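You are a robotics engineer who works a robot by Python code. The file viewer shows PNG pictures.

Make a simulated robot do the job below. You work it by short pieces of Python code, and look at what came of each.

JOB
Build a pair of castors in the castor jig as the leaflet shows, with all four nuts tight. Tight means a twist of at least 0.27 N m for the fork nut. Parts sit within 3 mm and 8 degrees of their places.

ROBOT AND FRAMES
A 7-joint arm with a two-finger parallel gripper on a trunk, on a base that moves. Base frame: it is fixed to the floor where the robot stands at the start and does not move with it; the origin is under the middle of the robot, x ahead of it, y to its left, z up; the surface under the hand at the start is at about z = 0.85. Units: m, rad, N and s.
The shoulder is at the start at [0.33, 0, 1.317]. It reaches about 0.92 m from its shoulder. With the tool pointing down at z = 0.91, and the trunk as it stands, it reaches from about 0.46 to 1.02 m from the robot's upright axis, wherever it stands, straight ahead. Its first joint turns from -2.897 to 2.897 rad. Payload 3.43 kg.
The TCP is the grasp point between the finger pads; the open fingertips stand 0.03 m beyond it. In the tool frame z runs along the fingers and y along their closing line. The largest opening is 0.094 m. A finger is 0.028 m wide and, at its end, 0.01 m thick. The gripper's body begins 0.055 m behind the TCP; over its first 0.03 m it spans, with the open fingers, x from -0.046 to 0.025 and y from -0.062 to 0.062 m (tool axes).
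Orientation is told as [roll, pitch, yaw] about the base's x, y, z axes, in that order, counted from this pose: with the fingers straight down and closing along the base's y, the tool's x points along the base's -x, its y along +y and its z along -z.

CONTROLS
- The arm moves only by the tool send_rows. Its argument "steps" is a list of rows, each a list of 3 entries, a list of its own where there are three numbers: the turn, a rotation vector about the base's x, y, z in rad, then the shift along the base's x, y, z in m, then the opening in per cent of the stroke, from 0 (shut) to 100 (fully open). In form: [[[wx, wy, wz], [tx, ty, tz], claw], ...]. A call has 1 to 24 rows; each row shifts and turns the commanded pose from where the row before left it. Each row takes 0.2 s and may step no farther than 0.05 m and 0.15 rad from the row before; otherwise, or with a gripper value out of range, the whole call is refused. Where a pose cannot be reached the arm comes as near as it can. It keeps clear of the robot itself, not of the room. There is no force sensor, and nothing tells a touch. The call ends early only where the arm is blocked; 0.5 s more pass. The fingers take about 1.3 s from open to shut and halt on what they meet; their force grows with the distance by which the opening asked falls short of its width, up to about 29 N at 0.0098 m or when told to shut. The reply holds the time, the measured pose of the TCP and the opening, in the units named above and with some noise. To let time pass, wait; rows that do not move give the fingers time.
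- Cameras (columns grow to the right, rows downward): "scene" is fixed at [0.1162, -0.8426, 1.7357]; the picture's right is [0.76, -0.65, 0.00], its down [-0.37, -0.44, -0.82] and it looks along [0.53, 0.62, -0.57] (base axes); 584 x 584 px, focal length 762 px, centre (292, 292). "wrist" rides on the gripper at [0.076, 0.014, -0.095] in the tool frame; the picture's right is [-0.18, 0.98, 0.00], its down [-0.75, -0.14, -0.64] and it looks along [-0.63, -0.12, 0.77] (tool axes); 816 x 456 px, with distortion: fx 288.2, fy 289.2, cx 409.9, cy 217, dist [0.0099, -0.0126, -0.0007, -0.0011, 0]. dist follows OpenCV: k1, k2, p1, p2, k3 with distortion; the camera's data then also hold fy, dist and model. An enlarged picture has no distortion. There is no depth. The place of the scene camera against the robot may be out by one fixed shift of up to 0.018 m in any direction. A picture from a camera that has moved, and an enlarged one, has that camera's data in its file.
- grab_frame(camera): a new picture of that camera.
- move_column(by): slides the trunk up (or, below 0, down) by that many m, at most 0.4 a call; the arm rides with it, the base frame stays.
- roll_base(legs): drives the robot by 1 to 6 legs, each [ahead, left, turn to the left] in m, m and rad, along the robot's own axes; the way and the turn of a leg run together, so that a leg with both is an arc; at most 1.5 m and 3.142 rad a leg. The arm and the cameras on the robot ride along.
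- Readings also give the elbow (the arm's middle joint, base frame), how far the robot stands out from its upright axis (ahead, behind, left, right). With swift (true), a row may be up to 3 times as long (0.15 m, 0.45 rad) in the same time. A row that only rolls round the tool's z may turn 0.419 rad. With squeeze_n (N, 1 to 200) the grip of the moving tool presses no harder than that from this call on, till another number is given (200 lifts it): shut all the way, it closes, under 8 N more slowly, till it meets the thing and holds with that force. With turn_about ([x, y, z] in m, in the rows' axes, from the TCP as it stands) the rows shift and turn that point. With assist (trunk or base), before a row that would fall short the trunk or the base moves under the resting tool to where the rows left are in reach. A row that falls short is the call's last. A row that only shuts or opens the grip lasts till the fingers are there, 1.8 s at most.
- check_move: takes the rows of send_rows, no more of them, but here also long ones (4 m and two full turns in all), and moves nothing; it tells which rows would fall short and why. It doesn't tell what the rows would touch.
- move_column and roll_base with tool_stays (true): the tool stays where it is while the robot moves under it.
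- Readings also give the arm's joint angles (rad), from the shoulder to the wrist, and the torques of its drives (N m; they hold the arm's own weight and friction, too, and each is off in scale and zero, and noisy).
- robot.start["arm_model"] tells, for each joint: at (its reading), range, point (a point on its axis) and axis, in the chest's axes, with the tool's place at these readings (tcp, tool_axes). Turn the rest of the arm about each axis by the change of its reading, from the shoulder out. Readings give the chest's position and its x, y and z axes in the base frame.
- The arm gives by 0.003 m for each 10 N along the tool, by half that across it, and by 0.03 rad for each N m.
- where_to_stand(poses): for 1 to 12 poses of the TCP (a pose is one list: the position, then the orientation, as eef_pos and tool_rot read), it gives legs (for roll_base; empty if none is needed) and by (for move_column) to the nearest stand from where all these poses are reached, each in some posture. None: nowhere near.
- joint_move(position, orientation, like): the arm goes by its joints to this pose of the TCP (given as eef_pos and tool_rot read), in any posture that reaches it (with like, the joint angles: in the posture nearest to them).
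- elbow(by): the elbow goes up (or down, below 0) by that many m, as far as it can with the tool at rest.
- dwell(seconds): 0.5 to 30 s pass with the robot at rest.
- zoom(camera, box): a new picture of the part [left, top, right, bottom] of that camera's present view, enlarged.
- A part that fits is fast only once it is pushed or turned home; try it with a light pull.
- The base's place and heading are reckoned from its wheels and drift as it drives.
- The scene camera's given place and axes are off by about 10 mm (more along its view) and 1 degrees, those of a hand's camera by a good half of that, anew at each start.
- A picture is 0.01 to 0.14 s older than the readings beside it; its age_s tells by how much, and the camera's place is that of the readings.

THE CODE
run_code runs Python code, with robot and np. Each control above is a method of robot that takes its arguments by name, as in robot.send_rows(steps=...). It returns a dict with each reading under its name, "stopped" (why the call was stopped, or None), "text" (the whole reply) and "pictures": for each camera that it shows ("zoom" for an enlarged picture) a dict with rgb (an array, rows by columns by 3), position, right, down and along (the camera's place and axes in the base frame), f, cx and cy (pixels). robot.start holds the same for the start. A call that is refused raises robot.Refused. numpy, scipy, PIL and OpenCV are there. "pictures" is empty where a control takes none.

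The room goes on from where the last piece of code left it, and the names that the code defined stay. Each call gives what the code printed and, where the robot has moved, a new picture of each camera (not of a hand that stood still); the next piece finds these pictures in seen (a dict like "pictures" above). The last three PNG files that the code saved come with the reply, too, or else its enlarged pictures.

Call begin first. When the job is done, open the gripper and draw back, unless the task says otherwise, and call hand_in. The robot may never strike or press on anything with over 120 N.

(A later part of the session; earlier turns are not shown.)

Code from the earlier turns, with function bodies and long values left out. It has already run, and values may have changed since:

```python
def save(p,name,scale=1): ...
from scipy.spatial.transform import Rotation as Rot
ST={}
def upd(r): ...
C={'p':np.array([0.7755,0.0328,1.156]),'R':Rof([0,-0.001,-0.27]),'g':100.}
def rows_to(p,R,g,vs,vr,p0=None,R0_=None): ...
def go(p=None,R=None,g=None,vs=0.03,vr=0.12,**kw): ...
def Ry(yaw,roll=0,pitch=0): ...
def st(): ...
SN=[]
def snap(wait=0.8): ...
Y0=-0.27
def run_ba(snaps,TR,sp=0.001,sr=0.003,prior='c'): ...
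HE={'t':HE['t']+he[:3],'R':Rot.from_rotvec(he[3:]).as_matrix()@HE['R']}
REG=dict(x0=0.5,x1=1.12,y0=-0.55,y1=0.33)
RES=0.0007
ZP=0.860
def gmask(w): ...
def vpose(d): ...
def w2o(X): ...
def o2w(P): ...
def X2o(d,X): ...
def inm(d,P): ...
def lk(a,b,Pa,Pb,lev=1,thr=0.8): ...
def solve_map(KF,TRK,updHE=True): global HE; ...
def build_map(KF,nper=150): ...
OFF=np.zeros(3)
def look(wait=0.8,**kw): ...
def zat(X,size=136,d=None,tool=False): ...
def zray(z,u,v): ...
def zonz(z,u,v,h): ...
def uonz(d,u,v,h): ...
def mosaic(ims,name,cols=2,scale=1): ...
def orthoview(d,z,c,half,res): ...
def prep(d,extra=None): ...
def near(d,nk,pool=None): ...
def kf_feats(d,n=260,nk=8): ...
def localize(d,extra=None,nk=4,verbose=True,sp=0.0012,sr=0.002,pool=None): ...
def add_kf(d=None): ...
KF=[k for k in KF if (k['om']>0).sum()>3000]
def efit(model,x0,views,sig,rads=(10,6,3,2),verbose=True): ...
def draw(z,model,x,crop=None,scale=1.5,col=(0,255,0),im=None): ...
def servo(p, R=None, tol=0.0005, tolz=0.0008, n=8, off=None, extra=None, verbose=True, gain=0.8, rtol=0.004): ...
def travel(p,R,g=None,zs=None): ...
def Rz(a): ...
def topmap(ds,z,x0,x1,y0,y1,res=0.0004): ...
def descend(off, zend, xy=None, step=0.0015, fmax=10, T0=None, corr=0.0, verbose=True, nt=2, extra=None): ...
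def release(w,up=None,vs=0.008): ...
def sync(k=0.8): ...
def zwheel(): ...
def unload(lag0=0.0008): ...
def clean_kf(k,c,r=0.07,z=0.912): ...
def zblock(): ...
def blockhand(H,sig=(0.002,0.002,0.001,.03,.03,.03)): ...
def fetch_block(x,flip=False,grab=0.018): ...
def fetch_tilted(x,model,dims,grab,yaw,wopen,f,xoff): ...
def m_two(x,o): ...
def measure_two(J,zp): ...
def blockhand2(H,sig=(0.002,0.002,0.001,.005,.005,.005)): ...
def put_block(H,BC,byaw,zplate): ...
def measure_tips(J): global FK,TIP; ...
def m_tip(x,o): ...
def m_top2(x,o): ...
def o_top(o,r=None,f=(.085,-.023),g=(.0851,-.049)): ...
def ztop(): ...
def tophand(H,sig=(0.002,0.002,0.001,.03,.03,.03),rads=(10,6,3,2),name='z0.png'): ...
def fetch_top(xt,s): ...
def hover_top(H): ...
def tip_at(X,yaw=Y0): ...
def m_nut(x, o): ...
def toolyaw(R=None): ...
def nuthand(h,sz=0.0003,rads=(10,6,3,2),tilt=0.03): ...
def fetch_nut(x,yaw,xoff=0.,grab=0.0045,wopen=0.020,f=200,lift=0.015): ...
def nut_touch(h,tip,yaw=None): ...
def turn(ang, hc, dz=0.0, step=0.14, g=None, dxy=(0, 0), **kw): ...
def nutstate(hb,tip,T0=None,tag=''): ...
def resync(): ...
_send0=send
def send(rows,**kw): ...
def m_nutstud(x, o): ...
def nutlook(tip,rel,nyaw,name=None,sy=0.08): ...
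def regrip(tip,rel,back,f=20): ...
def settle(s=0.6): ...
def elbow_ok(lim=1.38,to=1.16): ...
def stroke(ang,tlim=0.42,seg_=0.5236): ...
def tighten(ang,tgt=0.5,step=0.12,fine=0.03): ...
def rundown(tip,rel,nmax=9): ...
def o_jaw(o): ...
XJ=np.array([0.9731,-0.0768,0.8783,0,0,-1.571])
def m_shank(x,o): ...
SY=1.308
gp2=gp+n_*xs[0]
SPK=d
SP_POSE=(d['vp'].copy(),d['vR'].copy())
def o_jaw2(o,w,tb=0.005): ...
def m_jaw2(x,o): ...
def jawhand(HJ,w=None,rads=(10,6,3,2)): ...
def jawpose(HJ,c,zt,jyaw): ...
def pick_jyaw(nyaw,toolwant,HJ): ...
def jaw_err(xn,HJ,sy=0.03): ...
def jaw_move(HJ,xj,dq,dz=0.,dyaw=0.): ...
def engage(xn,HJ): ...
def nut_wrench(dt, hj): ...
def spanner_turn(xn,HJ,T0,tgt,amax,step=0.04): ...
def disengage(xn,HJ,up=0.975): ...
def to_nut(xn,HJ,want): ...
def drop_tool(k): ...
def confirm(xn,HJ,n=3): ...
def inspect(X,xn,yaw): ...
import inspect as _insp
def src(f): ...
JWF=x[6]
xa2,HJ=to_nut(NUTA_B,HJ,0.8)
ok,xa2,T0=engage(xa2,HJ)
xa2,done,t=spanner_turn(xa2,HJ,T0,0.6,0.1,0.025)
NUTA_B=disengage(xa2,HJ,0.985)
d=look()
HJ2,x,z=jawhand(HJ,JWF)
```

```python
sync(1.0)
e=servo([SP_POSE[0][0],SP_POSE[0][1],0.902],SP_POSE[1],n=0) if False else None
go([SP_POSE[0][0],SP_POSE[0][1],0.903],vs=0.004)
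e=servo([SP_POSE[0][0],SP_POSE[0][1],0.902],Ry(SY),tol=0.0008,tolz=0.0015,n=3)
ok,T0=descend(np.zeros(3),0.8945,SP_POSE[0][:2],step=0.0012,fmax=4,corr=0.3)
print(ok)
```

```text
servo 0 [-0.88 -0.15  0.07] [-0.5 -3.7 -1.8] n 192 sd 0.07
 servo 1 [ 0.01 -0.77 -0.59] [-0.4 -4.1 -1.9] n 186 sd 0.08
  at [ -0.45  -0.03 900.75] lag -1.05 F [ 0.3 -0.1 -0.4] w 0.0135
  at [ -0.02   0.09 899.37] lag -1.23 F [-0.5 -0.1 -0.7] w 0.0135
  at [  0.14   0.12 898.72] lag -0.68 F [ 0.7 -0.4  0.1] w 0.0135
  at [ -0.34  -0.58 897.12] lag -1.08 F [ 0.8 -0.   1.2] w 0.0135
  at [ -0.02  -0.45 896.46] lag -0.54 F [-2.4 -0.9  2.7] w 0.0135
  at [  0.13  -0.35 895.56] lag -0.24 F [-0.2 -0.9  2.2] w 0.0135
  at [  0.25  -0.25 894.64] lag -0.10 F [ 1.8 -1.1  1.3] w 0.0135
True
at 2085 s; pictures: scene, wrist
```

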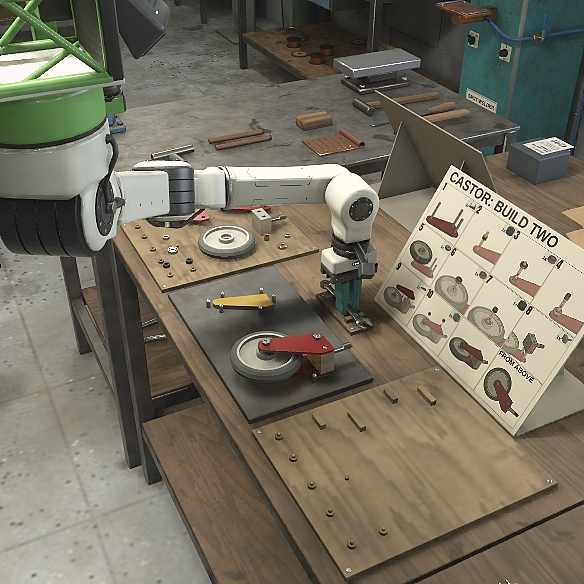

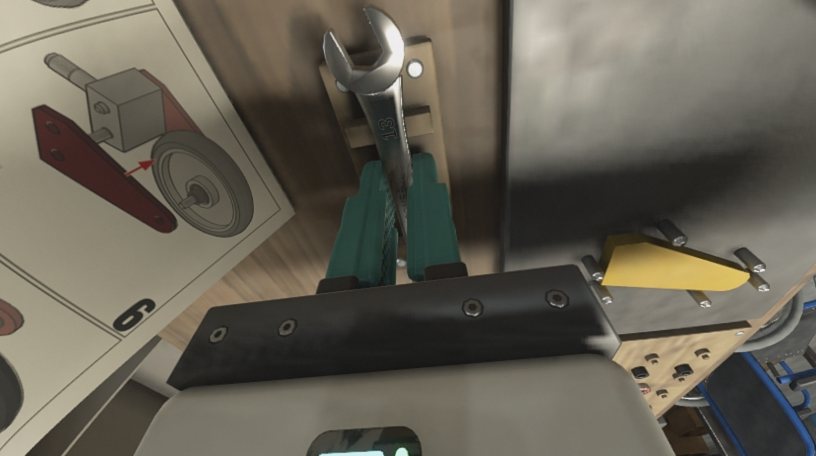

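```python
release(0.03)
d=look(); a=d['pic']['rgb'].copy()
go([C['p'][0],C['p'][1],0.99],vs=0.008)
d=look()
save(np.vstack([SPK['pic']['rgb'][:300],a[:300]]),'z1.png')
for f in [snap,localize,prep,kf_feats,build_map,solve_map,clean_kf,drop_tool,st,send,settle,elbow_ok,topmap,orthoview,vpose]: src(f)
print(REG,OFF,len(KF))
```

```text
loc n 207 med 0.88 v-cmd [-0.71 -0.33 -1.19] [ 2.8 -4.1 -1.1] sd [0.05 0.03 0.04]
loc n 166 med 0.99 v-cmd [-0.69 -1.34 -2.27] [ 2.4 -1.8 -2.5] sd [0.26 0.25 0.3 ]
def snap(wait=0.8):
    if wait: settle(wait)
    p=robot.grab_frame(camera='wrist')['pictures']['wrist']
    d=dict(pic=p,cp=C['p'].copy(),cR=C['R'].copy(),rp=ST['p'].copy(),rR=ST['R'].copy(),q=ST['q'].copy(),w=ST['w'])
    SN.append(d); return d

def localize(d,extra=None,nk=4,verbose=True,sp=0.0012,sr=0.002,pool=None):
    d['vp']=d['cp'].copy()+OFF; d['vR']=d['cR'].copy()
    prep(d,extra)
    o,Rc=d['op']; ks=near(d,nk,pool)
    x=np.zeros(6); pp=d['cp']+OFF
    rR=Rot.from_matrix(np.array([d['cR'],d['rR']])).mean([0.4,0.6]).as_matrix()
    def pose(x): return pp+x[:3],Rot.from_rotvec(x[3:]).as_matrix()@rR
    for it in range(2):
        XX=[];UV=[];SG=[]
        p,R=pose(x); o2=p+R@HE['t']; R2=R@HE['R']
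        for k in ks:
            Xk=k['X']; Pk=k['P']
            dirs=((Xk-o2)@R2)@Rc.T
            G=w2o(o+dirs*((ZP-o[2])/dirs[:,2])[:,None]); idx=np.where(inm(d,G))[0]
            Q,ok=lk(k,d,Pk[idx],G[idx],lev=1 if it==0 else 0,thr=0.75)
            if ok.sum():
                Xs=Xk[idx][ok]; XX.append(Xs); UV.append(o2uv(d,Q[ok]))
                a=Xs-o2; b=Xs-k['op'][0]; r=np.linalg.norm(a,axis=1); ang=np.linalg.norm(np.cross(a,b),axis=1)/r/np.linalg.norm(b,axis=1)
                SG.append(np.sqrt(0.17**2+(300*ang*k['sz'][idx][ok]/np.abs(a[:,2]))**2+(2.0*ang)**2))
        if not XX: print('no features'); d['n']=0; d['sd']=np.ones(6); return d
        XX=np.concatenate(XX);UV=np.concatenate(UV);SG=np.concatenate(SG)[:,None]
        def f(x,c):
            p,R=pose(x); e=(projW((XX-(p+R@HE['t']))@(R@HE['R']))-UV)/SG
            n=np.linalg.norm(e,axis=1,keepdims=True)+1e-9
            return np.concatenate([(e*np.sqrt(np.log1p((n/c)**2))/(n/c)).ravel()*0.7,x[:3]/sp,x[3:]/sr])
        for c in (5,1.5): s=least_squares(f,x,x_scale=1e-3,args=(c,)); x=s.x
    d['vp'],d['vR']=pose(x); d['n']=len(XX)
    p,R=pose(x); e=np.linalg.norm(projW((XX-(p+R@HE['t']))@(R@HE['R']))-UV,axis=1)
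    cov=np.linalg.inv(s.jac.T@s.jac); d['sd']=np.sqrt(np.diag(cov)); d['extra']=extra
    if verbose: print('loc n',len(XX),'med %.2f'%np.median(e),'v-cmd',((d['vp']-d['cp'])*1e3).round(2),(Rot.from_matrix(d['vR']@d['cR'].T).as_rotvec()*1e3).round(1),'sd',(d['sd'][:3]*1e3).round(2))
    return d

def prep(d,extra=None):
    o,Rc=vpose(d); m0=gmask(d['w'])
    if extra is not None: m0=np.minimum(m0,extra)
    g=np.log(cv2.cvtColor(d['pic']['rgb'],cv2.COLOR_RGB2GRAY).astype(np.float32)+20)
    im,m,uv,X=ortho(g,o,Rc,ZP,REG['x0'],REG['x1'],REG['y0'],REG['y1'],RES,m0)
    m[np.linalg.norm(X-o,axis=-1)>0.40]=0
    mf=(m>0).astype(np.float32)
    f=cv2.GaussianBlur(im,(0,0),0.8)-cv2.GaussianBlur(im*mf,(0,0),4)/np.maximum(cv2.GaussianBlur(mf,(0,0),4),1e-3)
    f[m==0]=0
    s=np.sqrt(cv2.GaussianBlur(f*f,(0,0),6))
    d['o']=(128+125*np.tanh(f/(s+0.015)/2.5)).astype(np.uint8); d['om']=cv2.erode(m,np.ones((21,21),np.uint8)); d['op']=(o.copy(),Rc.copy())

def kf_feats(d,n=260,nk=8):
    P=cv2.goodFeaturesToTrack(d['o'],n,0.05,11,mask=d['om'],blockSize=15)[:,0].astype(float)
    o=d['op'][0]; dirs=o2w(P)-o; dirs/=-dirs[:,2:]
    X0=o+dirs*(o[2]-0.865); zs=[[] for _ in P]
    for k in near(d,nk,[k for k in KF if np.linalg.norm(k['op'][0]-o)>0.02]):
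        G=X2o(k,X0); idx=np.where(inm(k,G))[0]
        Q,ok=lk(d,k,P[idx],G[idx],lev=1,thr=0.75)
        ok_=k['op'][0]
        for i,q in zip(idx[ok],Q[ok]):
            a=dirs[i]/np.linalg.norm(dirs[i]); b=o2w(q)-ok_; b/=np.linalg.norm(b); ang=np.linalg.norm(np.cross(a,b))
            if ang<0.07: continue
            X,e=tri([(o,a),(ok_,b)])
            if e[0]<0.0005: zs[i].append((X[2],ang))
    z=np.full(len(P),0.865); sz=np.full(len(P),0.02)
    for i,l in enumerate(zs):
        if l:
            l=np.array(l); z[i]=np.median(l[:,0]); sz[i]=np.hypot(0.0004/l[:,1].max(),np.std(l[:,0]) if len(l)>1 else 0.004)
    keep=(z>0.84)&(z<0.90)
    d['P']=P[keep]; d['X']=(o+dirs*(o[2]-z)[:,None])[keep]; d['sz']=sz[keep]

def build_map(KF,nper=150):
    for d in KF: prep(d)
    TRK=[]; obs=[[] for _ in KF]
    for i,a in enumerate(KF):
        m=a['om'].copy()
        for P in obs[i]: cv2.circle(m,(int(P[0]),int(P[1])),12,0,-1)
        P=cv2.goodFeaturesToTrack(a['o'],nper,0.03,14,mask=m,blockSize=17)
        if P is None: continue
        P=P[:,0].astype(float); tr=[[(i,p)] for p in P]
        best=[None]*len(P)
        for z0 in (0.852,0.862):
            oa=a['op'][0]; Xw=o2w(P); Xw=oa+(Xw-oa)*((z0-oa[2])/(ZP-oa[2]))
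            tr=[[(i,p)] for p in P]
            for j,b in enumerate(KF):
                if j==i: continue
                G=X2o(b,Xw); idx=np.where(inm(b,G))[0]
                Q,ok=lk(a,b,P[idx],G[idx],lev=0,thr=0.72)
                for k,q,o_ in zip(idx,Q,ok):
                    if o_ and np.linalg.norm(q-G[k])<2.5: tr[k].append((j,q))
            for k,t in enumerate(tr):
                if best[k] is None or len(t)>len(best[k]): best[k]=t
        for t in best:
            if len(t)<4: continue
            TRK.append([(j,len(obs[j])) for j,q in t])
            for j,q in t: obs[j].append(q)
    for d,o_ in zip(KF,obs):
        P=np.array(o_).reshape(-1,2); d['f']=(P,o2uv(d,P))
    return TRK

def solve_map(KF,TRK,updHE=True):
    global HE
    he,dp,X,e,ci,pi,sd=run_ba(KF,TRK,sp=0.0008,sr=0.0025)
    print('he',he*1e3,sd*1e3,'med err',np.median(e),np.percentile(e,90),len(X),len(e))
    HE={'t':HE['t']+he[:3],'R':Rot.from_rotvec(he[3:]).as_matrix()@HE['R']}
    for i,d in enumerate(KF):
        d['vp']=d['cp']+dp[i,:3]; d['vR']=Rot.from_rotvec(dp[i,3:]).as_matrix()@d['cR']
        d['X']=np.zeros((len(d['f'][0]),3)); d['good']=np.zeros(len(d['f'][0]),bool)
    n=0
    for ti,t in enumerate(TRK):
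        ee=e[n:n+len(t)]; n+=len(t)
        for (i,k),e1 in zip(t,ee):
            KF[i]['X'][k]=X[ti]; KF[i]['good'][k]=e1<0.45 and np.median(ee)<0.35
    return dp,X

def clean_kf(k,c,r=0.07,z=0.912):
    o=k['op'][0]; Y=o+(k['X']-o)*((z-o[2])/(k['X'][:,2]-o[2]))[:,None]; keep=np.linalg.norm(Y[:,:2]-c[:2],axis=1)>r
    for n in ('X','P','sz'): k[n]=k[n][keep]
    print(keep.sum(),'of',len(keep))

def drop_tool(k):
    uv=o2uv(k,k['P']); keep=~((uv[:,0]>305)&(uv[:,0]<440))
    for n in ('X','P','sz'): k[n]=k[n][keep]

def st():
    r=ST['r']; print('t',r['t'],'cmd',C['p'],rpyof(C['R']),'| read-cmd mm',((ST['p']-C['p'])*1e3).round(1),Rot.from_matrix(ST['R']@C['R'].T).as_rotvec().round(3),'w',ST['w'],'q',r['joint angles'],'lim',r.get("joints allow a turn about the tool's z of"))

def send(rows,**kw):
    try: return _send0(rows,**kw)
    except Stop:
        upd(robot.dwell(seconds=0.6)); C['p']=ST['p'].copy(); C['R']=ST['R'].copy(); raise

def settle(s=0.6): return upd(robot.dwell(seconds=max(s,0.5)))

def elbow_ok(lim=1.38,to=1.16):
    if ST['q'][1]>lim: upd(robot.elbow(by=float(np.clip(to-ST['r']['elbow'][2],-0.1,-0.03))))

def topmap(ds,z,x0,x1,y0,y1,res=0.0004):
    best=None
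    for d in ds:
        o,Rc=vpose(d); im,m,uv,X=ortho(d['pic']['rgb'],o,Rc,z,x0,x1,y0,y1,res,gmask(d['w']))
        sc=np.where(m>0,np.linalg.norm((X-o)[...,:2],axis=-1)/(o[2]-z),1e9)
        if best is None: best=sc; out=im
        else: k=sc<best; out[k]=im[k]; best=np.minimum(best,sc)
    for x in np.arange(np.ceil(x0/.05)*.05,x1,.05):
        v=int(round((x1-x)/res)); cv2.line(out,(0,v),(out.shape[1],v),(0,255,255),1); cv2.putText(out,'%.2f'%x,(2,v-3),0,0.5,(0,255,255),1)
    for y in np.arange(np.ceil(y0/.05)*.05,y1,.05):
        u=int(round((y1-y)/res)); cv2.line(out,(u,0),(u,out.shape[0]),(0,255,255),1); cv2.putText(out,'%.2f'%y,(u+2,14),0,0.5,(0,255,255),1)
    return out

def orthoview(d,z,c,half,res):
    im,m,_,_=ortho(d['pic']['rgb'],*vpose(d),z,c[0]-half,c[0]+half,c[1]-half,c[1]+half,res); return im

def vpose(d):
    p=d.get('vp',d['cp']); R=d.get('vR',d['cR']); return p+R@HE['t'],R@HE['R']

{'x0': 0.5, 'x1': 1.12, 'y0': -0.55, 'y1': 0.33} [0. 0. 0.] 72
at 2091 s; pictures: scene, wrist, z1.png
```

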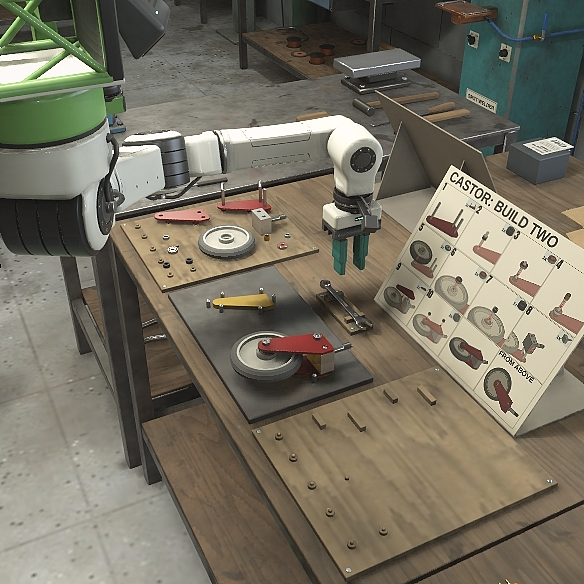

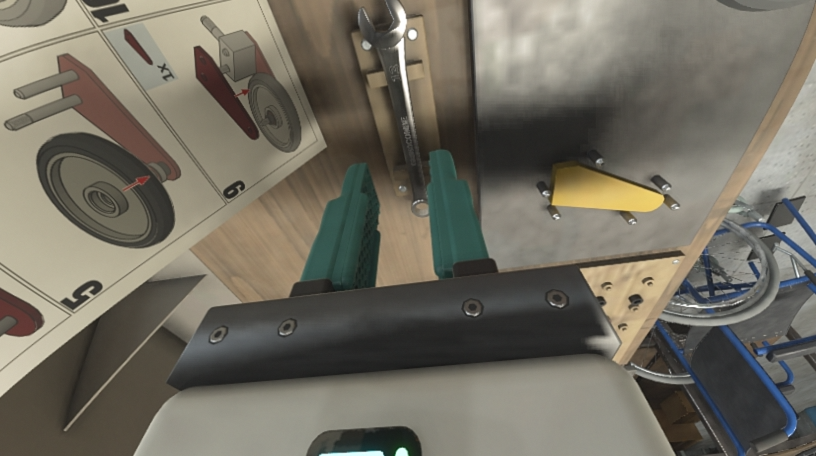

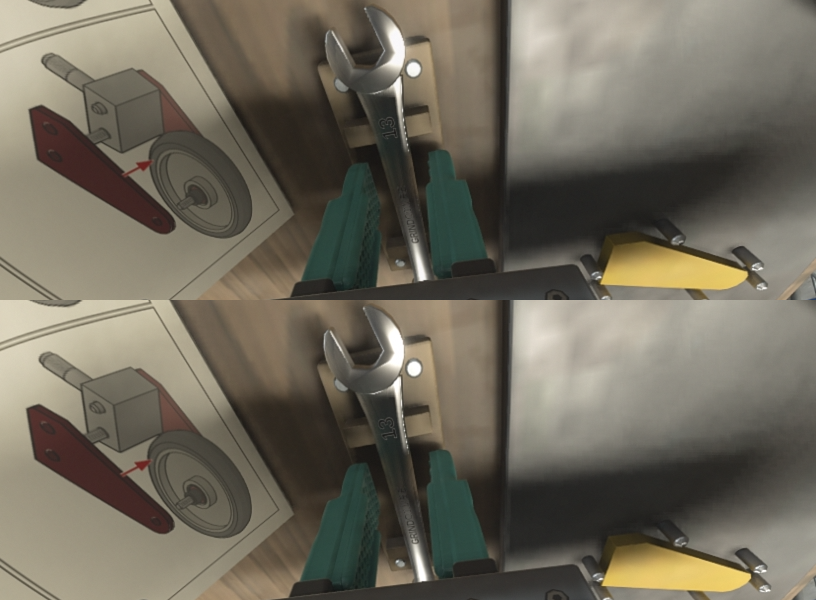

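```python
print(ST['r']['text'])
go([0.76,0.10,1.05],Ry(1.3))
d=look()
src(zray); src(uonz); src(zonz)
print(ST['q'])
```

```text
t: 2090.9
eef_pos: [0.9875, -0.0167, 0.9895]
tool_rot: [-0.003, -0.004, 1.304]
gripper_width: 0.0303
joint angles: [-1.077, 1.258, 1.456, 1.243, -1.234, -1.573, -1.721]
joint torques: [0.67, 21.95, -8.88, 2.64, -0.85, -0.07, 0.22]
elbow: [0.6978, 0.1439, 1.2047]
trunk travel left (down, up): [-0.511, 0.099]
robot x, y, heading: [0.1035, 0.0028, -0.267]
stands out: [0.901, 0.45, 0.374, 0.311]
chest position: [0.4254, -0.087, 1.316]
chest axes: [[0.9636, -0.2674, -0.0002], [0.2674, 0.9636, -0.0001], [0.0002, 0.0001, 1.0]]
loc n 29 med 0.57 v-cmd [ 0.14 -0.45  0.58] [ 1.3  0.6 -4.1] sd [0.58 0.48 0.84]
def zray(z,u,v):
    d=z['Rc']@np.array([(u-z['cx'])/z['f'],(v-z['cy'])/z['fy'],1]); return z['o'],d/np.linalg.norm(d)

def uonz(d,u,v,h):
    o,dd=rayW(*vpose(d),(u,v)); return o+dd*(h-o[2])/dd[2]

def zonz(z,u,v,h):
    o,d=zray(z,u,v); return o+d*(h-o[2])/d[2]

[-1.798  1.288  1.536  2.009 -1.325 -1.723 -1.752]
at 2094 s; pictures: scene, wrist
```

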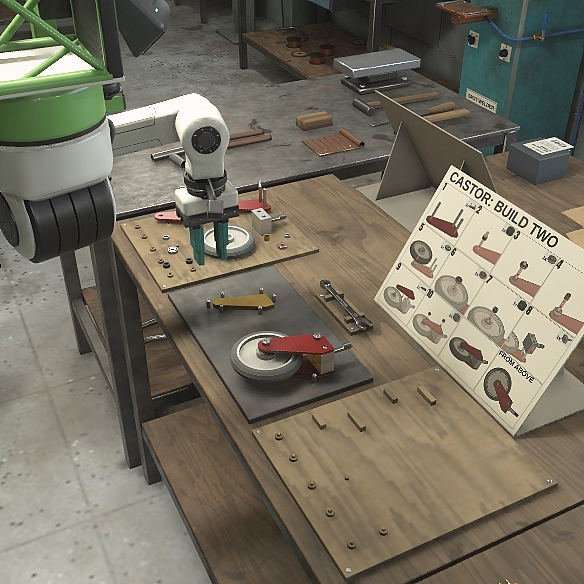

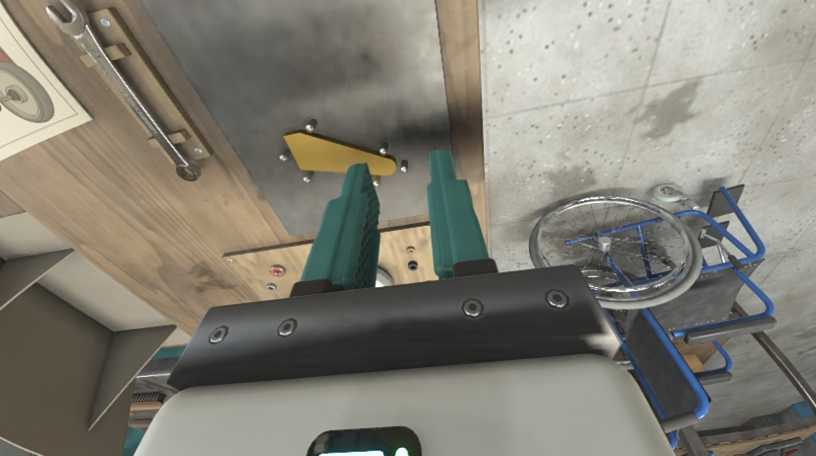

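```python
b=np.array([0.1035,0.0028]); Rb=Rz(-0.267)[:2,:2]
for nm,uv,h in [('wheel bottom',(590,190),0),('wheel bottom2',(575,196),0),('castor',(665,185),0),('hub',(604,243),0.3),('foot',(735,188),0.1),('rim top',(635,305),0.6),('arm',(770,322),0.7)]:
    X=uonz(d,*uv,h); print(nm,X.round(3),'robot axes',(Rb.T@(X[:2]-b)).round(3))
print(robot.where_to_stand(poses=[[[0.815,0.16,0.9],[0,0,-0.27]],[[1.04,0.42,0.89],[0,0,-0.27]],[[0.90,0.48,0.89],[0,0,-0.27]],[[0.988,-0.0156,0.89],[0,0,1.308]]])['text'])
```

```text
wheel bottom [0.276 1.143 0.   ] robot axes [-0.134  1.145]
wheel bottom2 [0.346 1.148 0.   ] robot axes [-0.068  1.169]
castor [-0.056  1.276  0.   ] robot axes [-0.49   1.186]
hub [0.359 1.171 0.3  ] robot axes [-0.062  1.195]
foot [-0.286  1.333  0.1  ] robot axes [-0.727  1.18 ]
rim top [0.404 1.146 0.6  ] robot axes [-0.012  1.182]
arm [0.058 1.269 0.7  ] robot axes [-0.378  1.21 ]
Traceback (most recent call last):
  File "code114", line 5, in <module>
    print(robot.where_to_stand(poses=[[[0.815,0.16,0.9],[0,0,-0.27]],[[1.04,0.42,0.89],[0,0,-0.27]],[[0.90,0.48,0.89],[0,0,-0.27]],[[0.988,-0.0156,0.89],[0,0,1.308]]])['text'])
          ~~~~~~~~~~~~~~~~~~~~^^^^^^^^^^^^^^^^^^^^^^^^^^^^^^^^^^^^^^^^^^^^^^^^^^^^^^^^^^^^^^^^^^^^^^^^^^^^^^^^^^^^^^^^^^^^^^^^^^^^^^^^^^^^^^^^^^^^^^^^^^^^^^^^^^^^^^^^^
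Refused: a pose must be a list of 6 entries
at 2094 s; pictures: none, as the robot has not moved
```

```python
go([0.76,-0.10,1.08],Ry(Y0),g=100,squeeze_n=200)
settle(0.5); print(ST['q'],ST['r']['elbow'])
r=robot.roll_base(legs=[[0,0.40,0]]); upd(r); print(r['text'],r['stopped'])
settle(1.0)
print(ST['r']['text'])
```

```text
[-1.304  1.393  1.548  2.183 -1.433 -1.691 -0.866] [0.646, 0.2052, 1.2526]
t: 2100.7
eef_pos: [0.8611, 0.2839, 1.0807]
tool_rot: [0.004, -0.003, -0.264]
gripper_width: 0.0937
joint angles: [-1.304, 1.393, 1.548, 2.182, -1.433, -1.691, -0.866]
joint torques: [1.23, 15.3, -7.67, 0.75, -0.89, -0.08, 0.27]
elbow: [0.7454, 0.591, 1.2526]
trunk travel left (down, up): [-0.512, 0.098]
robot x, y, heading: [0.2054, 0.377, -0.263]
stands out: [0.752, 0.45, 0.42, 0.34]
chest position: [0.5278, 0.2956, 1.3163]
chest axes: [[0.9659, -0.2589, -0.0002], [0.2589, 0.9659, -0.0002], [0.0002, 0.0002, 1.0]] None
t: 2101.7
eef_pos: [0.8601, 0.2838, 1.0814]
tool_rot: [0.004, -0.003, -0.264]
gripper_width: 0.0937
joint angles: [-1.304, 1.393, 1.548, 2.182, -1.433, -1.691, -0.866]
joint torques: [0.69, 15.09, -7.96, 0.83, -0.85, -0.14, 0.24]
elbow: [0.7454, 0.591, 1.2526]
trunk travel left (down, up): [-0.512, 0.098]
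robot x, y, heading: [0.2091, 0.3779, -0.263]
stands out: [0.752, 0.45, 0.42, 0.34]
chest position: [0.5281, 0.2952, 1.3171]
chest axes: [[0.9659, -0.2591, -0.0002], [0.2591, 0.9659, -0.0001], [0.0002, 0.0001, 1.0]]
at 2102 s; pictures: scene, wrist
```

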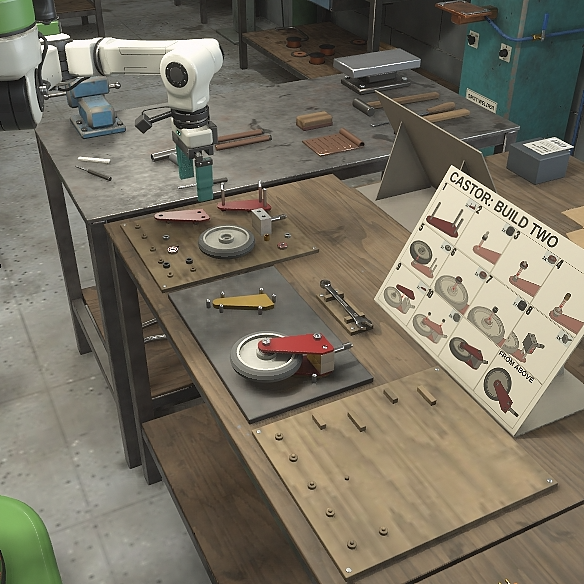

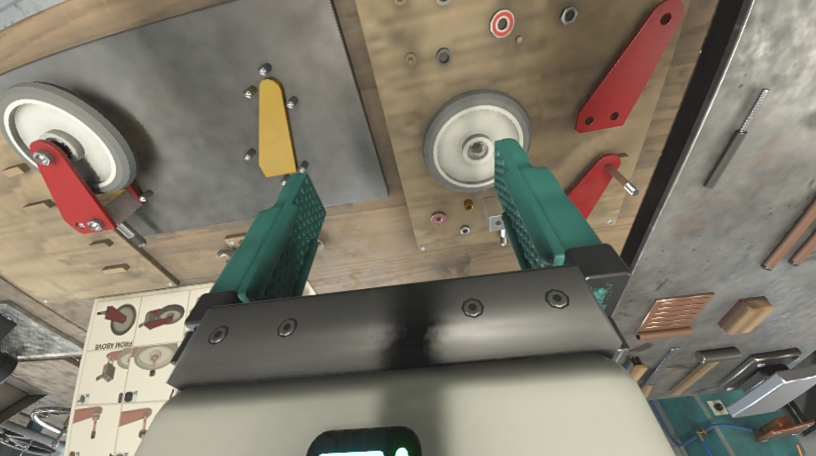

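```python
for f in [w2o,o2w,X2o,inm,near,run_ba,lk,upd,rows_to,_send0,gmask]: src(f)
print(RES,ZP,HE)
print([(i,np.round(k['cp'],3).tolist(),round(toolyaw(k['cR']),2)) for i,k in enumerate(KF[:36])])
ps=[];Rs=[]
for i in range(6):
    settle(0.5); ps.append(ST['p'].copy()); Rs.append(ST['R'].copy())
print(np.array(ps), ST['r']['robot x, y, heading'])
```

```text
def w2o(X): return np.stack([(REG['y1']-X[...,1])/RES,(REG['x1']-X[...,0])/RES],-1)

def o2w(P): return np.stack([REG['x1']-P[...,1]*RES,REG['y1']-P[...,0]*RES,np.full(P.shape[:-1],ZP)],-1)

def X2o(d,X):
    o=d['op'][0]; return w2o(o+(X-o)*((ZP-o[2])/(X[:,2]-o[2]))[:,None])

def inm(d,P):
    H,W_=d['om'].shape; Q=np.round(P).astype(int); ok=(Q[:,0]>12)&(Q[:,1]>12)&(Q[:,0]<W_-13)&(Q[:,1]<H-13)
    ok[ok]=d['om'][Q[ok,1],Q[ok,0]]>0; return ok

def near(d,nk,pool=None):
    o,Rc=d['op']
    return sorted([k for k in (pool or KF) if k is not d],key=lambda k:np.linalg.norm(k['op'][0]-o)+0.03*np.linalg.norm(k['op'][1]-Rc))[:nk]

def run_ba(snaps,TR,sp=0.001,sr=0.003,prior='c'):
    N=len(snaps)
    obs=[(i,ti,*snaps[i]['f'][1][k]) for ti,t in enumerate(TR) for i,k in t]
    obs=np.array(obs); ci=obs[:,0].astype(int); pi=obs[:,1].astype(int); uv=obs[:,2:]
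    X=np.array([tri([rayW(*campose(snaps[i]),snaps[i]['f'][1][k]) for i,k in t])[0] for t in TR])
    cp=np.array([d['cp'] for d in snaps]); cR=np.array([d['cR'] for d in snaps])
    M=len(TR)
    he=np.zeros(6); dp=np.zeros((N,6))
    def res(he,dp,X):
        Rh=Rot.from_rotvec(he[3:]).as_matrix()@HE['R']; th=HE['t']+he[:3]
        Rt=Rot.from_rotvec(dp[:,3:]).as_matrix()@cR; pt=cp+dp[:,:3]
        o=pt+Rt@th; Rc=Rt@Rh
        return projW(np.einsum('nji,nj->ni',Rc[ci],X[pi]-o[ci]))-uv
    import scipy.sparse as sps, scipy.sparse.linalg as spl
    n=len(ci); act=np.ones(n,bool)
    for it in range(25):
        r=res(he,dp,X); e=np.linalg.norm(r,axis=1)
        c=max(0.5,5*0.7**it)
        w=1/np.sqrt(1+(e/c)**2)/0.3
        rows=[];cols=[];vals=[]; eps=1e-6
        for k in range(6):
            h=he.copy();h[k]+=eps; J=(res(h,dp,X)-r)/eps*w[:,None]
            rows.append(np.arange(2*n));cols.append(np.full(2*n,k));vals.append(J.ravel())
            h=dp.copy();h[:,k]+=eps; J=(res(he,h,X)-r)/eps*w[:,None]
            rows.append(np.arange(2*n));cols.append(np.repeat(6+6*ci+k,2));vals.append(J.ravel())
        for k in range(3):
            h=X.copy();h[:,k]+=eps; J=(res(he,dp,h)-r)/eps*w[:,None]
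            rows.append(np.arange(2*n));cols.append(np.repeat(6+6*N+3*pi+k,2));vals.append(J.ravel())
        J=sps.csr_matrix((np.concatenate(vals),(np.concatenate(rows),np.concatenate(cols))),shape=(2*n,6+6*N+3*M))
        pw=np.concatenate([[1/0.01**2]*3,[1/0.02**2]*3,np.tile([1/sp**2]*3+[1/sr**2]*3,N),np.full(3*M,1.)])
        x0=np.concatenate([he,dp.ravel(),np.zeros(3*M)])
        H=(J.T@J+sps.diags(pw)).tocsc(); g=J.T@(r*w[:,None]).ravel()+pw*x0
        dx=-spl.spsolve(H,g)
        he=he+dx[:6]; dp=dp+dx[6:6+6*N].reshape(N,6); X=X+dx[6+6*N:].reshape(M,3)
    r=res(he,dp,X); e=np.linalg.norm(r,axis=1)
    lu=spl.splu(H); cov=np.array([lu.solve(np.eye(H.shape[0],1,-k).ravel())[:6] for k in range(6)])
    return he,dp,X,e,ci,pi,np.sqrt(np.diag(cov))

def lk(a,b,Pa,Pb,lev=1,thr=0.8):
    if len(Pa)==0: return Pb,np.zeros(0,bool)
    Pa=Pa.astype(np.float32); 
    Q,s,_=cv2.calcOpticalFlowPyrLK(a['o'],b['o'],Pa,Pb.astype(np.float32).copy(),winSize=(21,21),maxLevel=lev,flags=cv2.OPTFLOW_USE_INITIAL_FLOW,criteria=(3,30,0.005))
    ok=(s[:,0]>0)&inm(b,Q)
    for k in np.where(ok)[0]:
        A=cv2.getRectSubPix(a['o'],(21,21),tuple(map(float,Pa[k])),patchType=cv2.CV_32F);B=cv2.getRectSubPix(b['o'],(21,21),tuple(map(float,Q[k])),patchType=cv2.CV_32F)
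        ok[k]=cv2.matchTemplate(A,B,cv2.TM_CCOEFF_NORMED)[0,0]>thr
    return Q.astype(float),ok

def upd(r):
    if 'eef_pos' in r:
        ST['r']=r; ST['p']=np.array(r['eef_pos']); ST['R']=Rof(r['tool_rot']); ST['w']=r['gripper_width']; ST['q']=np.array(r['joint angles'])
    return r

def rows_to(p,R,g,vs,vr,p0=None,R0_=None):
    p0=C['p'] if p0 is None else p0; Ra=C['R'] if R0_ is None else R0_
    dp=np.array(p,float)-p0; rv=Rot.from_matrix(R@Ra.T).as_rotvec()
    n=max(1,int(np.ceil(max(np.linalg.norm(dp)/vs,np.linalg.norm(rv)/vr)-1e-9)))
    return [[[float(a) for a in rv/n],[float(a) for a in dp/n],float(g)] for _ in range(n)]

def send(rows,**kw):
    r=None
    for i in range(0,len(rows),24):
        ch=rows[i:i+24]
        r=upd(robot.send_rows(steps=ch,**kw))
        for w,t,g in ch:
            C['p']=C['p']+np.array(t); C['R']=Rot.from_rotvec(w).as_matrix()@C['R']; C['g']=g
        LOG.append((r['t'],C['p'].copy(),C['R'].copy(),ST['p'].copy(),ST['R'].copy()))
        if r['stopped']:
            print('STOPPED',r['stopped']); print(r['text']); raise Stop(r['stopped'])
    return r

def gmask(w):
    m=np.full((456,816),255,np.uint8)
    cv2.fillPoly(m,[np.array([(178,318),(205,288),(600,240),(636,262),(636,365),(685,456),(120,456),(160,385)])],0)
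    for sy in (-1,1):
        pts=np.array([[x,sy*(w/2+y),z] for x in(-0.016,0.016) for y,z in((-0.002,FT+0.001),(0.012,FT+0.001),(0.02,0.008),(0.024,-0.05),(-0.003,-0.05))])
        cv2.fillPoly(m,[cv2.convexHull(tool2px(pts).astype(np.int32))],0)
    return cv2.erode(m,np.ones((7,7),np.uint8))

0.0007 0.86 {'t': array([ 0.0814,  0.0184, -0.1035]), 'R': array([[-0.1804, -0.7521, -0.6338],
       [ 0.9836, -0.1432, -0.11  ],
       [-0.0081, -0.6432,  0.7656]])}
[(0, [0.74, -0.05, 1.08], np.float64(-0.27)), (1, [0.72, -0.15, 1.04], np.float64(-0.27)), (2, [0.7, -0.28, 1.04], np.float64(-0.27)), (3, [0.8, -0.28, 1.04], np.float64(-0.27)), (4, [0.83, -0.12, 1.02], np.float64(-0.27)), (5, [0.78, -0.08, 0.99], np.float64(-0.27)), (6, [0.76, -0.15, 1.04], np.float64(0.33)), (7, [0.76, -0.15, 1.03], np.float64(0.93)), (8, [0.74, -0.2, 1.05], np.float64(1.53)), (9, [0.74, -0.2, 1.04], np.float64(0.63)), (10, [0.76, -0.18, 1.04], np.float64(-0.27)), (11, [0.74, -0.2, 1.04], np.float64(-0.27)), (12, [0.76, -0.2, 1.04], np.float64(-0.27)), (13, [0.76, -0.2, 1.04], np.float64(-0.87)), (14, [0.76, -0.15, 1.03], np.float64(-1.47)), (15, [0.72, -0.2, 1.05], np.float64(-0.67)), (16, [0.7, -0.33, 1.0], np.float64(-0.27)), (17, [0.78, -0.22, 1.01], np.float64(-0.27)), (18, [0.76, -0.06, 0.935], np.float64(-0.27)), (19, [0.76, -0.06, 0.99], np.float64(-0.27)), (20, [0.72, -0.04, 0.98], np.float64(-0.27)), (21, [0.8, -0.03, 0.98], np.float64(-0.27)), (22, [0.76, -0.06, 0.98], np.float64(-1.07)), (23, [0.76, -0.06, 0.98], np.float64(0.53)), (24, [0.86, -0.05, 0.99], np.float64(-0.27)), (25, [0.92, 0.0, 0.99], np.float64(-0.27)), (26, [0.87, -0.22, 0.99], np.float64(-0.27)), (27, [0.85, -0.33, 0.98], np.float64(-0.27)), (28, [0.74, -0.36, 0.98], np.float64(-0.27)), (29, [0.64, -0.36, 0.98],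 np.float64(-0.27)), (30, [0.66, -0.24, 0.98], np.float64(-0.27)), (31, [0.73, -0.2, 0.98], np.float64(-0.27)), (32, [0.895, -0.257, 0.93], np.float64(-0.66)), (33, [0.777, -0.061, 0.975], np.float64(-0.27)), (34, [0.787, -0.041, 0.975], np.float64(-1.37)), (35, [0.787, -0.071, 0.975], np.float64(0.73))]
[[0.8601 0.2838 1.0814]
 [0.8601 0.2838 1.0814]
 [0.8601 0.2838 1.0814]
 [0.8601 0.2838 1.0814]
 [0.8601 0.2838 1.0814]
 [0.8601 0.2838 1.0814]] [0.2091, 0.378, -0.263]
at 2105 s; pictures: scene, wrist
```

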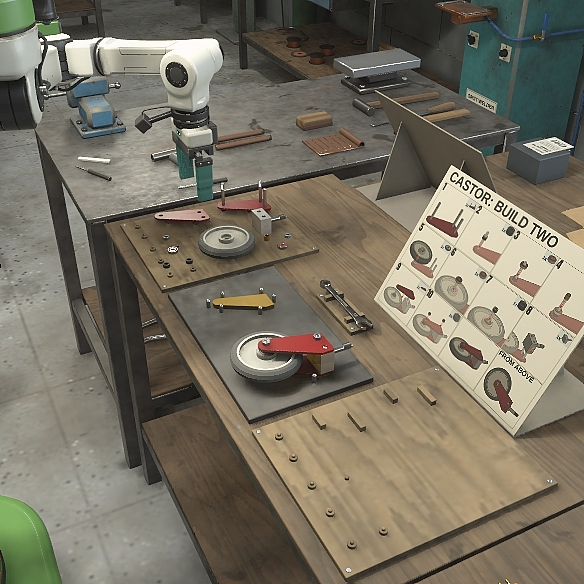

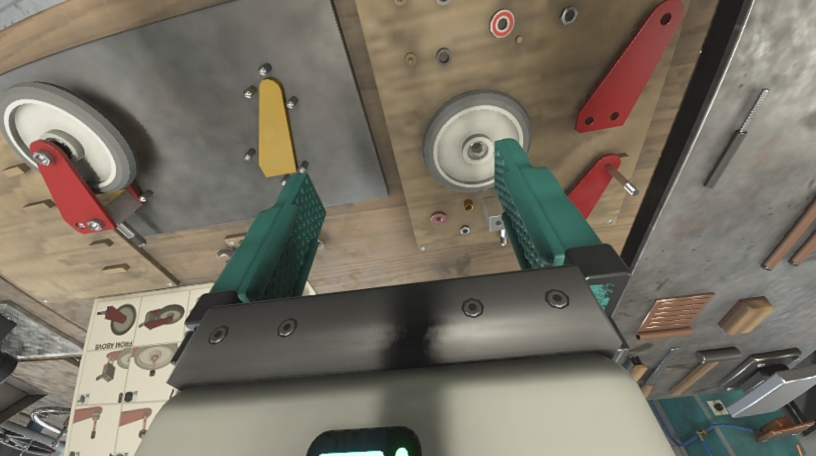

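```python
KF_B=KF; REG_B=dict(REG); HE_B={k:v.copy() for k,v in HE.items()}; SN_B=list(SN)
C['p']=ST['p'].copy(); C['R']=ST['R'].copy()
REG.update(x0=0.62,x1=1.25,y0=-0.15,y1=0.70)
NK=[]
NK.append(snap(0.5))
P=[(0.90,0.42,1.04,Y0),(0.98,0.40,1.02,Y0),(1.04,0.42,0.99,Y0),(0.99,0.28,0.99,Y0),(0.92,0.33,0.985,Y0),(0.94,0.48,0.985,Y0),(0.85,0.45,0.98,Y0),(0.80,0.34,0.98,Y0),
   (0.86,0.38,1.02,0.5),(0.86,0.30,1.02,1.2),(0.92,0.22,1.02,0.5),(0.92,0.20,0.99,Y0),(0.86,0.15,0.98,Y0),(0.79,0.18,0.98,Y0),(0.82,0.15,0.98,-1.07),(0.88,0.33,1.02,-1.07),(0.83,0.24,1.0,Y0),(0.82,0.15,0.98,0.53),(0.88,0.06,1.0,Y0),(0.95,0.08,0.99,0.6),(0.82,0.15,0.935,Y0)]
for x,y,z,yw in P[:-1]:
    elbow_ok()
    go([x,y,z],Ry(yw)); d=snap(0.8); NK.append(d)
    print(np.round([x,y,z,yw],3),((d['rp']-d['cp'])*1e3).round(1),(Rot.from_matrix(d['rR']@d['cR'].T).as_rotvec()*1e3).round(0),ST['q'])
mosaic([NK[3]['pic']['rgb'],NK[8]['pic']['rgb']],'z0.png')
```

```text
[ 0.9   0.42  1.04 -0.27] [-0.1  0.5 -1.5] [-0. -1. -0.] [-1.595  1.307  1.576  1.965 -1.325 -1.665 -0.351]
[ 0.98  0.4   1.02 -0.27] [-0.5 -0.7 -0.9] [-1. -2. -0.] [-1.382  1.299  1.552  1.696 -1.304 -1.621 -0.298]
[ 1.04  0.42  0.99 -0.27] [-0.4 -0.4 -1.4] [-1. -2. -0.] [-1.274  1.286  1.552  1.419 -1.286 -1.546 -0.138]
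[ 0.99  0.28  0.99 -0.27] [ 0.1  0.6 -0.6] [-1. -2. -0.] [-1.131  1.243  1.574  1.681 -1.244 -1.6   -0.536]
[ 0.92   0.33   0.985 -0.27 ] [2.5 0.5 1.6] [-1. -2. -0.] [-1.37   1.23   1.651  1.916 -1.223 -1.611 -0.543]
[ 0.94   0.48   0.985 -0.27 ] [ 1.1 -1.9 -2.2] [-1. -2. -0.] [-1.593  1.293  1.651  1.707 -1.285 -1.531 -0.122]
[ 0.85  0.45  0.98 -0.27] [ 1.7  0.2 -1.4] [-1. -2. -0.] [-1.777  1.272  1.742  2.025 -1.229 -1.553 -0.269]
[ 0.8   0.34  0.98 -0.27] [-0.2  0.6  0.3] [-1. -2. -0.] [-1.648  1.187  1.796  2.29  -1.136 -1.66  -0.658]
[0.86 0.38 1.02 0.5 ] [ 0.1  0.3 -1.9] [-4.  1.  2.] [-1.613  1.201  1.6    2.117 -1.241 -1.735 -1.246]
[0.86 0.3  1.02 1.2 ] [ 0.9  1.6 -2.5] [ 2. -1. -3.] [-1.386  1.239  1.635  2.149 -1.255 -1.698 -2.213]
[0.92 0.22 1.02 0.5 ] [ 0.7 -0.2 -1.9] [ 0.  1. -0.] [-1.075  1.309  1.618  1.927 -1.311 -1.618 -1.613]
[ 0.92  0.2   0.99 -0.27] [ 1.5  0.2 -0.7] [-1. -3. -2.] [-1.012  1.34   1.716  1.888 -1.306 -1.506 -0.89 ]
[ 0.86  0.15  0.98 -0.27] [ 1.7 -0.7  1.2] [-1. -3. -2.] [-0.909  1.293  1.742  2.016 -1.246 -1.539 -1.126]
[ 0.79  0.18  0.98 -0.27] [ 0.5 -1.2 -1.7] [-3. -2. -3.] [-1.018  1.279  1.824  2.255 -1.185 -1.566 -1.265]
[ 0.82  0.15  0.98 -1.07] [ 0.5 -0.9 -1.6] [2. 3. 2.] [-0.878  1.382  1.843  2.124 -1.267 -1.447 -0.485]
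[ 0.88  0.33  1.02 -1.07] [-2.2  0.9 -0.6] [4. 1. 1.] [-1.422  1.346  1.686  2.079 -1.318 -1.585  0.14 ]
[ 0.83  0.24  1.   -0.27] [ 0.4 -0.3 -1.7] [ 1.  2. -2.] [-1.246  1.159  1.676  2.211 -1.178 -1.737 -0.944]
[0.82 0.15 0.98 0.53] [ 0.6 -1.1 -2.3] [ 4. -1. -3.] [-0.955  1.112  1.684  2.133 -1.122 -1.724 -1.96 ]
[ 0.88  0.06  1.   -0.27] [ 1.9 -1.8 -0.7] [-1. -2.  2.] [-0.635  1.255  1.602  1.824 -1.255 -1.618 -1.178]
[0.95 0.08 0.99 0.6 ] [ 1.2 -0.9 -1.8] [ 3. -2.  0.] [-0.67   1.19   1.51   1.635 -1.19  -1.651 -1.801]
at 2155 s; pictures: scene, wrist, z0.png
```

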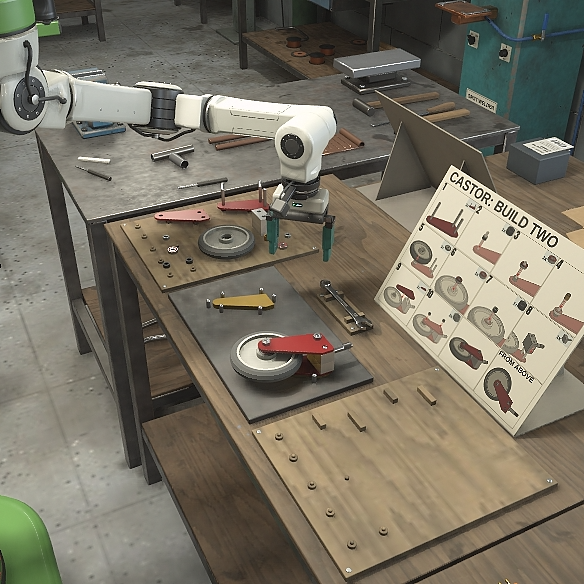

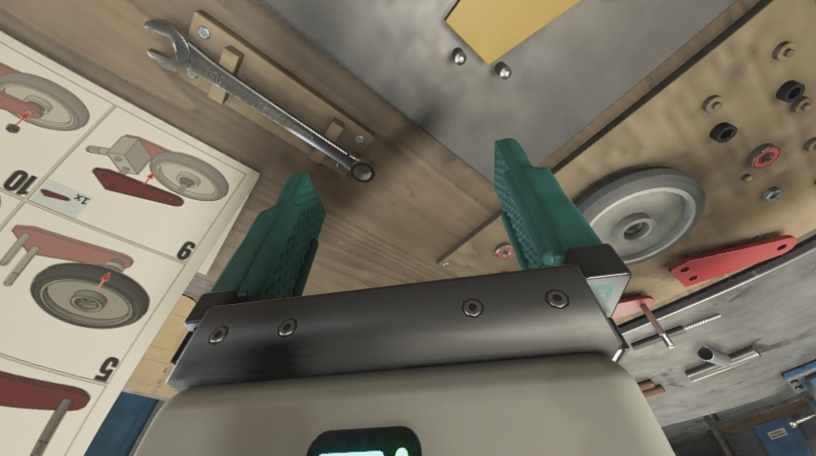

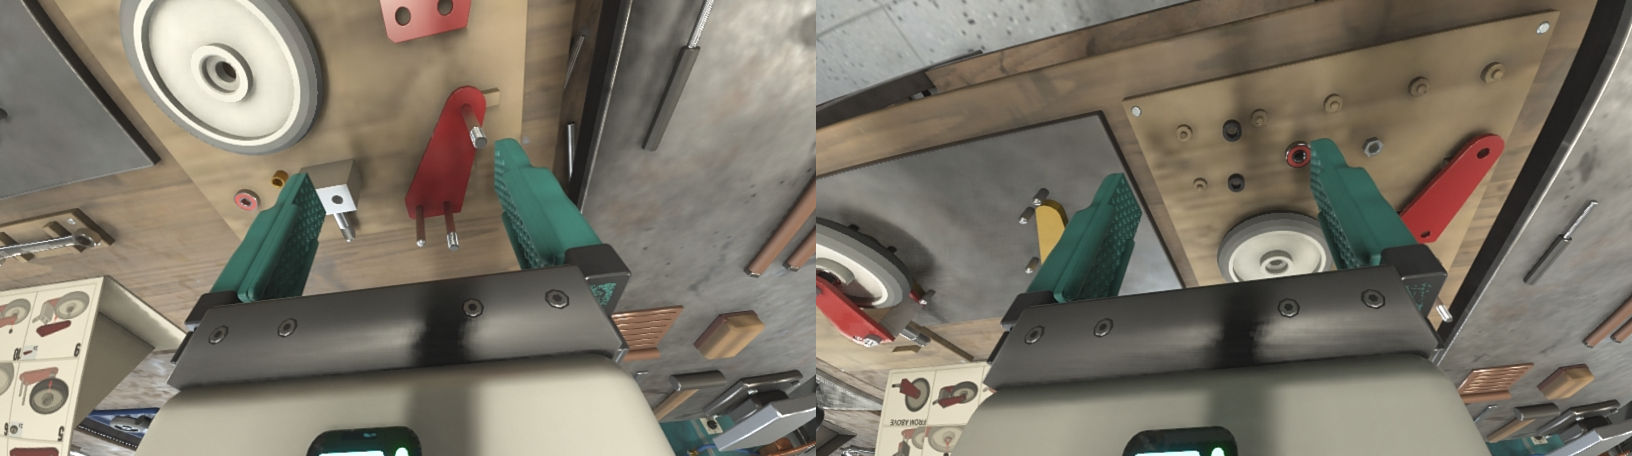

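```python
import time as _t
off=np.mean([d['rp']-d['cp'] for d in NK[1:]],0); offr=np.mean([Rot.from_matrix(d['rR']@d['cR'].T).as_rotvec() for d in NK[1:]],0)
offB=np.mean([d['rp']-d['cp'] for d in KF_B[:32]],0)
print(off*1e3,offr*1e3,offB*1e3)
for d in NK: d['cp']=d['cp']+off-offB
C['p']=C['p']+off-offB
s_=_insp.getsource(run_ba).replace('def run_ba','def run_ba_fix').replace('[1/0.01**2]*3,[1/0.02**2]*3','[1/0.00001**2]*3,[1/0.00001**2]*3')
exec(s_)
t0=_t.time()
KF=NK
TRK=build_map(KF); print(len(TRK),_t.time()-t0)
he,dp,X,e,ci,pi,sd=run_ba_fix(KF,TRK,sp=0.0008,sr=0.0025)
print('med',np.median(e),np.percentile(e,90),len(X),len(e)); print((dp*1e3).round(1)); print(np.bincount(ci))
print(np.histogram(X[:,2],bins=np.arange(0.846,0.872,0.001)))
```

```text
[ 0.6   -0.235 -1.115] [-0.2307 -0.8827 -0.4   ] [-0.825  -0.7812  0.4219]
177 16.598235368728638
med 0.22773127730673537 0.7893149594814486 177 894
[[-0.7 -1.   0.   0.9 -0.4  1.2]
 [-1.1 -0.   0.4  0.1  0.4  1.2]
 [-0.1 -0.6  0.1 -1.9  1.7 -0.1]
 [-1.3  0.1 -0.4 -1.7 -0.3  0.7]
 [-0.3  0.4 -0.2  0.8  0.3  0.8]
 [ 1.1  0.2  1.2 -0.5 -0.4 -0.3]
 [ 0.2 -0.4 -0.2  1.  -0.1  1.6]
 [ 1.3  0.5  0.4 -1.5  0.2 -1.1]
 [-0.7  0.8  0.8 -0.8  0.3 -1.4]
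 [-0.8 -0.2  0.1 -0.5  1.3  2.4]
 [ 1.2  0.8 -0.2  1.8 -0.2 -3.1]
 [ 0.3  0.3 -0.6  2.  -1.4 -0.3]
 [ 0.2  0.4 -0.1 -1.6  1.2 -2. ]
 [ 0.9  0.   1.1 -0.4 -0.7 -2.4]
 [ 0.2 -0.2  0.2 -0.8  0.1 -1.4]
 [-0.8 -0.2 -0.5  0.1 -1.1  1. ]
 [-1.6  0.6  0.3  2.   1.5  1.7]
 [ 0.5 -0.2 -0.5 -0.3 -0.8 -1.7]
 [ 0.1 -0.9 -0.6 -1.6 -0.3  0.4]
 [ 0.3 -0.3  0.1 -0.3 -0.5 -0.8]
 [ 1.  -0.  -1.2 -1.8 -1.3 -2.5]]
[76 71 58 36 46 17 79 20 39 89 60 61 61 12 45 14 15 78  5  1 11]
(array([ 0,  0,  0,  0,  1,  7,  3,  1,  4,  0,  2,  1,  2,  3,  8, 29, 84, 23,  2,  5,  2,  0,  0,  0,  0,  0]), array([0.846, 0.847, 0.848, 0.849, 0.85 , 0.851, 0.852, 0.853, 0.854, 0.855, 0.856, 0.857, 0.858, 0.859, 0.86 , 0.861, 0.862, 0.863, 0.864, 0.865, 0.866,
       0.867, 0.868, 0.869, 0.87 , 0.871, 0.872]))
at 2155 s; pictures: none, as the robot has not moved
```

```python
def apply_dp(KF,dp):
    for i,d in enumerate(KF):
        d['vp']=d['cp']+dp[i,:3]; d['vR']=Rot.from_rotvec(dp[i,3:]).as_matrix()@d['cR']
s_=_insp.getsource(build_map).replace('def build_map','def build_map3').replace('len(t)<4','len(t)<3')
exec(s_)
for it in range(2):
    apply_dp(KF,dp)
    TRK=build_map3(KF,nper=220); 
    he,dp,X,e,ci,pi,sd=run_ba_fix(KF,TRK,sp=0.0008,sr=0.0025)
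    print(len(TRK),'med',np.median(e),np.percentile(e,90),len(X),len(e)); print(np.bincount(ci))
print((dp*1e3).round(1))
print(np.histogram(X[:,2],bins=np.arange(0.846,0.872,0.001))[0])
apply_dp(KF,dp)
for k in KF: prep(k)
for k in KF: kf_feats(k)
print([len(k['X']) for k in KF])
save(topmap(KF,0.868,0.72,1.17,0.0,0.62,0.0005),'z0.png')
```

```text
627 med 0.2456543279986954 0.9449914836858246 627 3132
[165 210 168 115 152 184 193 145 122 233 250 213 178  99 107  60 191 200  36  17  94]
647 med 0.25346326722213297 0.9888353725065496 647 3285
[174 214 174 111 146 184 192 139 123 227 242 225 173 126  98 121 193 200  62  54 107]
[[-1.1 -0.8 -0.2 -0.7 -1.7 -0. ]
 [-1.1 -0.2  0.4  0.2  0.8  0.4]
 [-0.7 -1.2  0.2 -0.7  0.2  0. ]
 [-1.4 -0.1  0.1 -0.1  1.   1.1]
 [-0.6  0.3 -0.2 -0.3 -0.1  0.3]
 [ 0.9  0.3  1.7 -0.2 -1.   0.5]
 [ 0.4 -0.5 -0.2  0.4  0.8  0.5]
 [ 1.2  0.6  1.  -0.8  0.4  1. ]
 [-1.1  0.9  1.3 -1.   0.1  1.3]
 [-0.8  0.2  0.5 -2.6  2.5  1.2]
 [ 1.1  0.7 -0.5  3.4 -2.  -2.9]
 [ 0.4  0.8 -0.5 -0.  -1.2 -0.3]
 [ 0.   0.7 -0.4 -2.6 -0.7 -2.4]
 [ 1.   0.4  1.8 -2.8 -1.8 -2.2]
 [ 0.3  0.1  0.3 -2.7 -0.2 -2.1]
 [-0.3  0.1 -1.2  0.3  4.6 -0.3]
 [-1.4  0.8  0.4  2.1  4.9  1.8]
 [ 0.7 -0.3 -0.7 -0.6 -0.2 -2.7]
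 [ 0.6 -0.5 -2.1  1.4 -0.6 -2.7]
 [ 0.8 -2.1 -0.3 -3.1 -2.   0.2]
 [ 1.1 -0.1 -1.3 -0.5 -2.1 -0.4]]
[  0   0   0   1   3  36  75  19   5   3   2   2   4   5  23  76 206  96  56  20  10   1   1   0   2   1]
[96, 156, 258, 260, 260, 221, 164, 237, 226, 228, 260, 260, 260, 260, 256, 260, 252, 260, 260, 260, 193]
at 2155 s; pictures: z0.png
```

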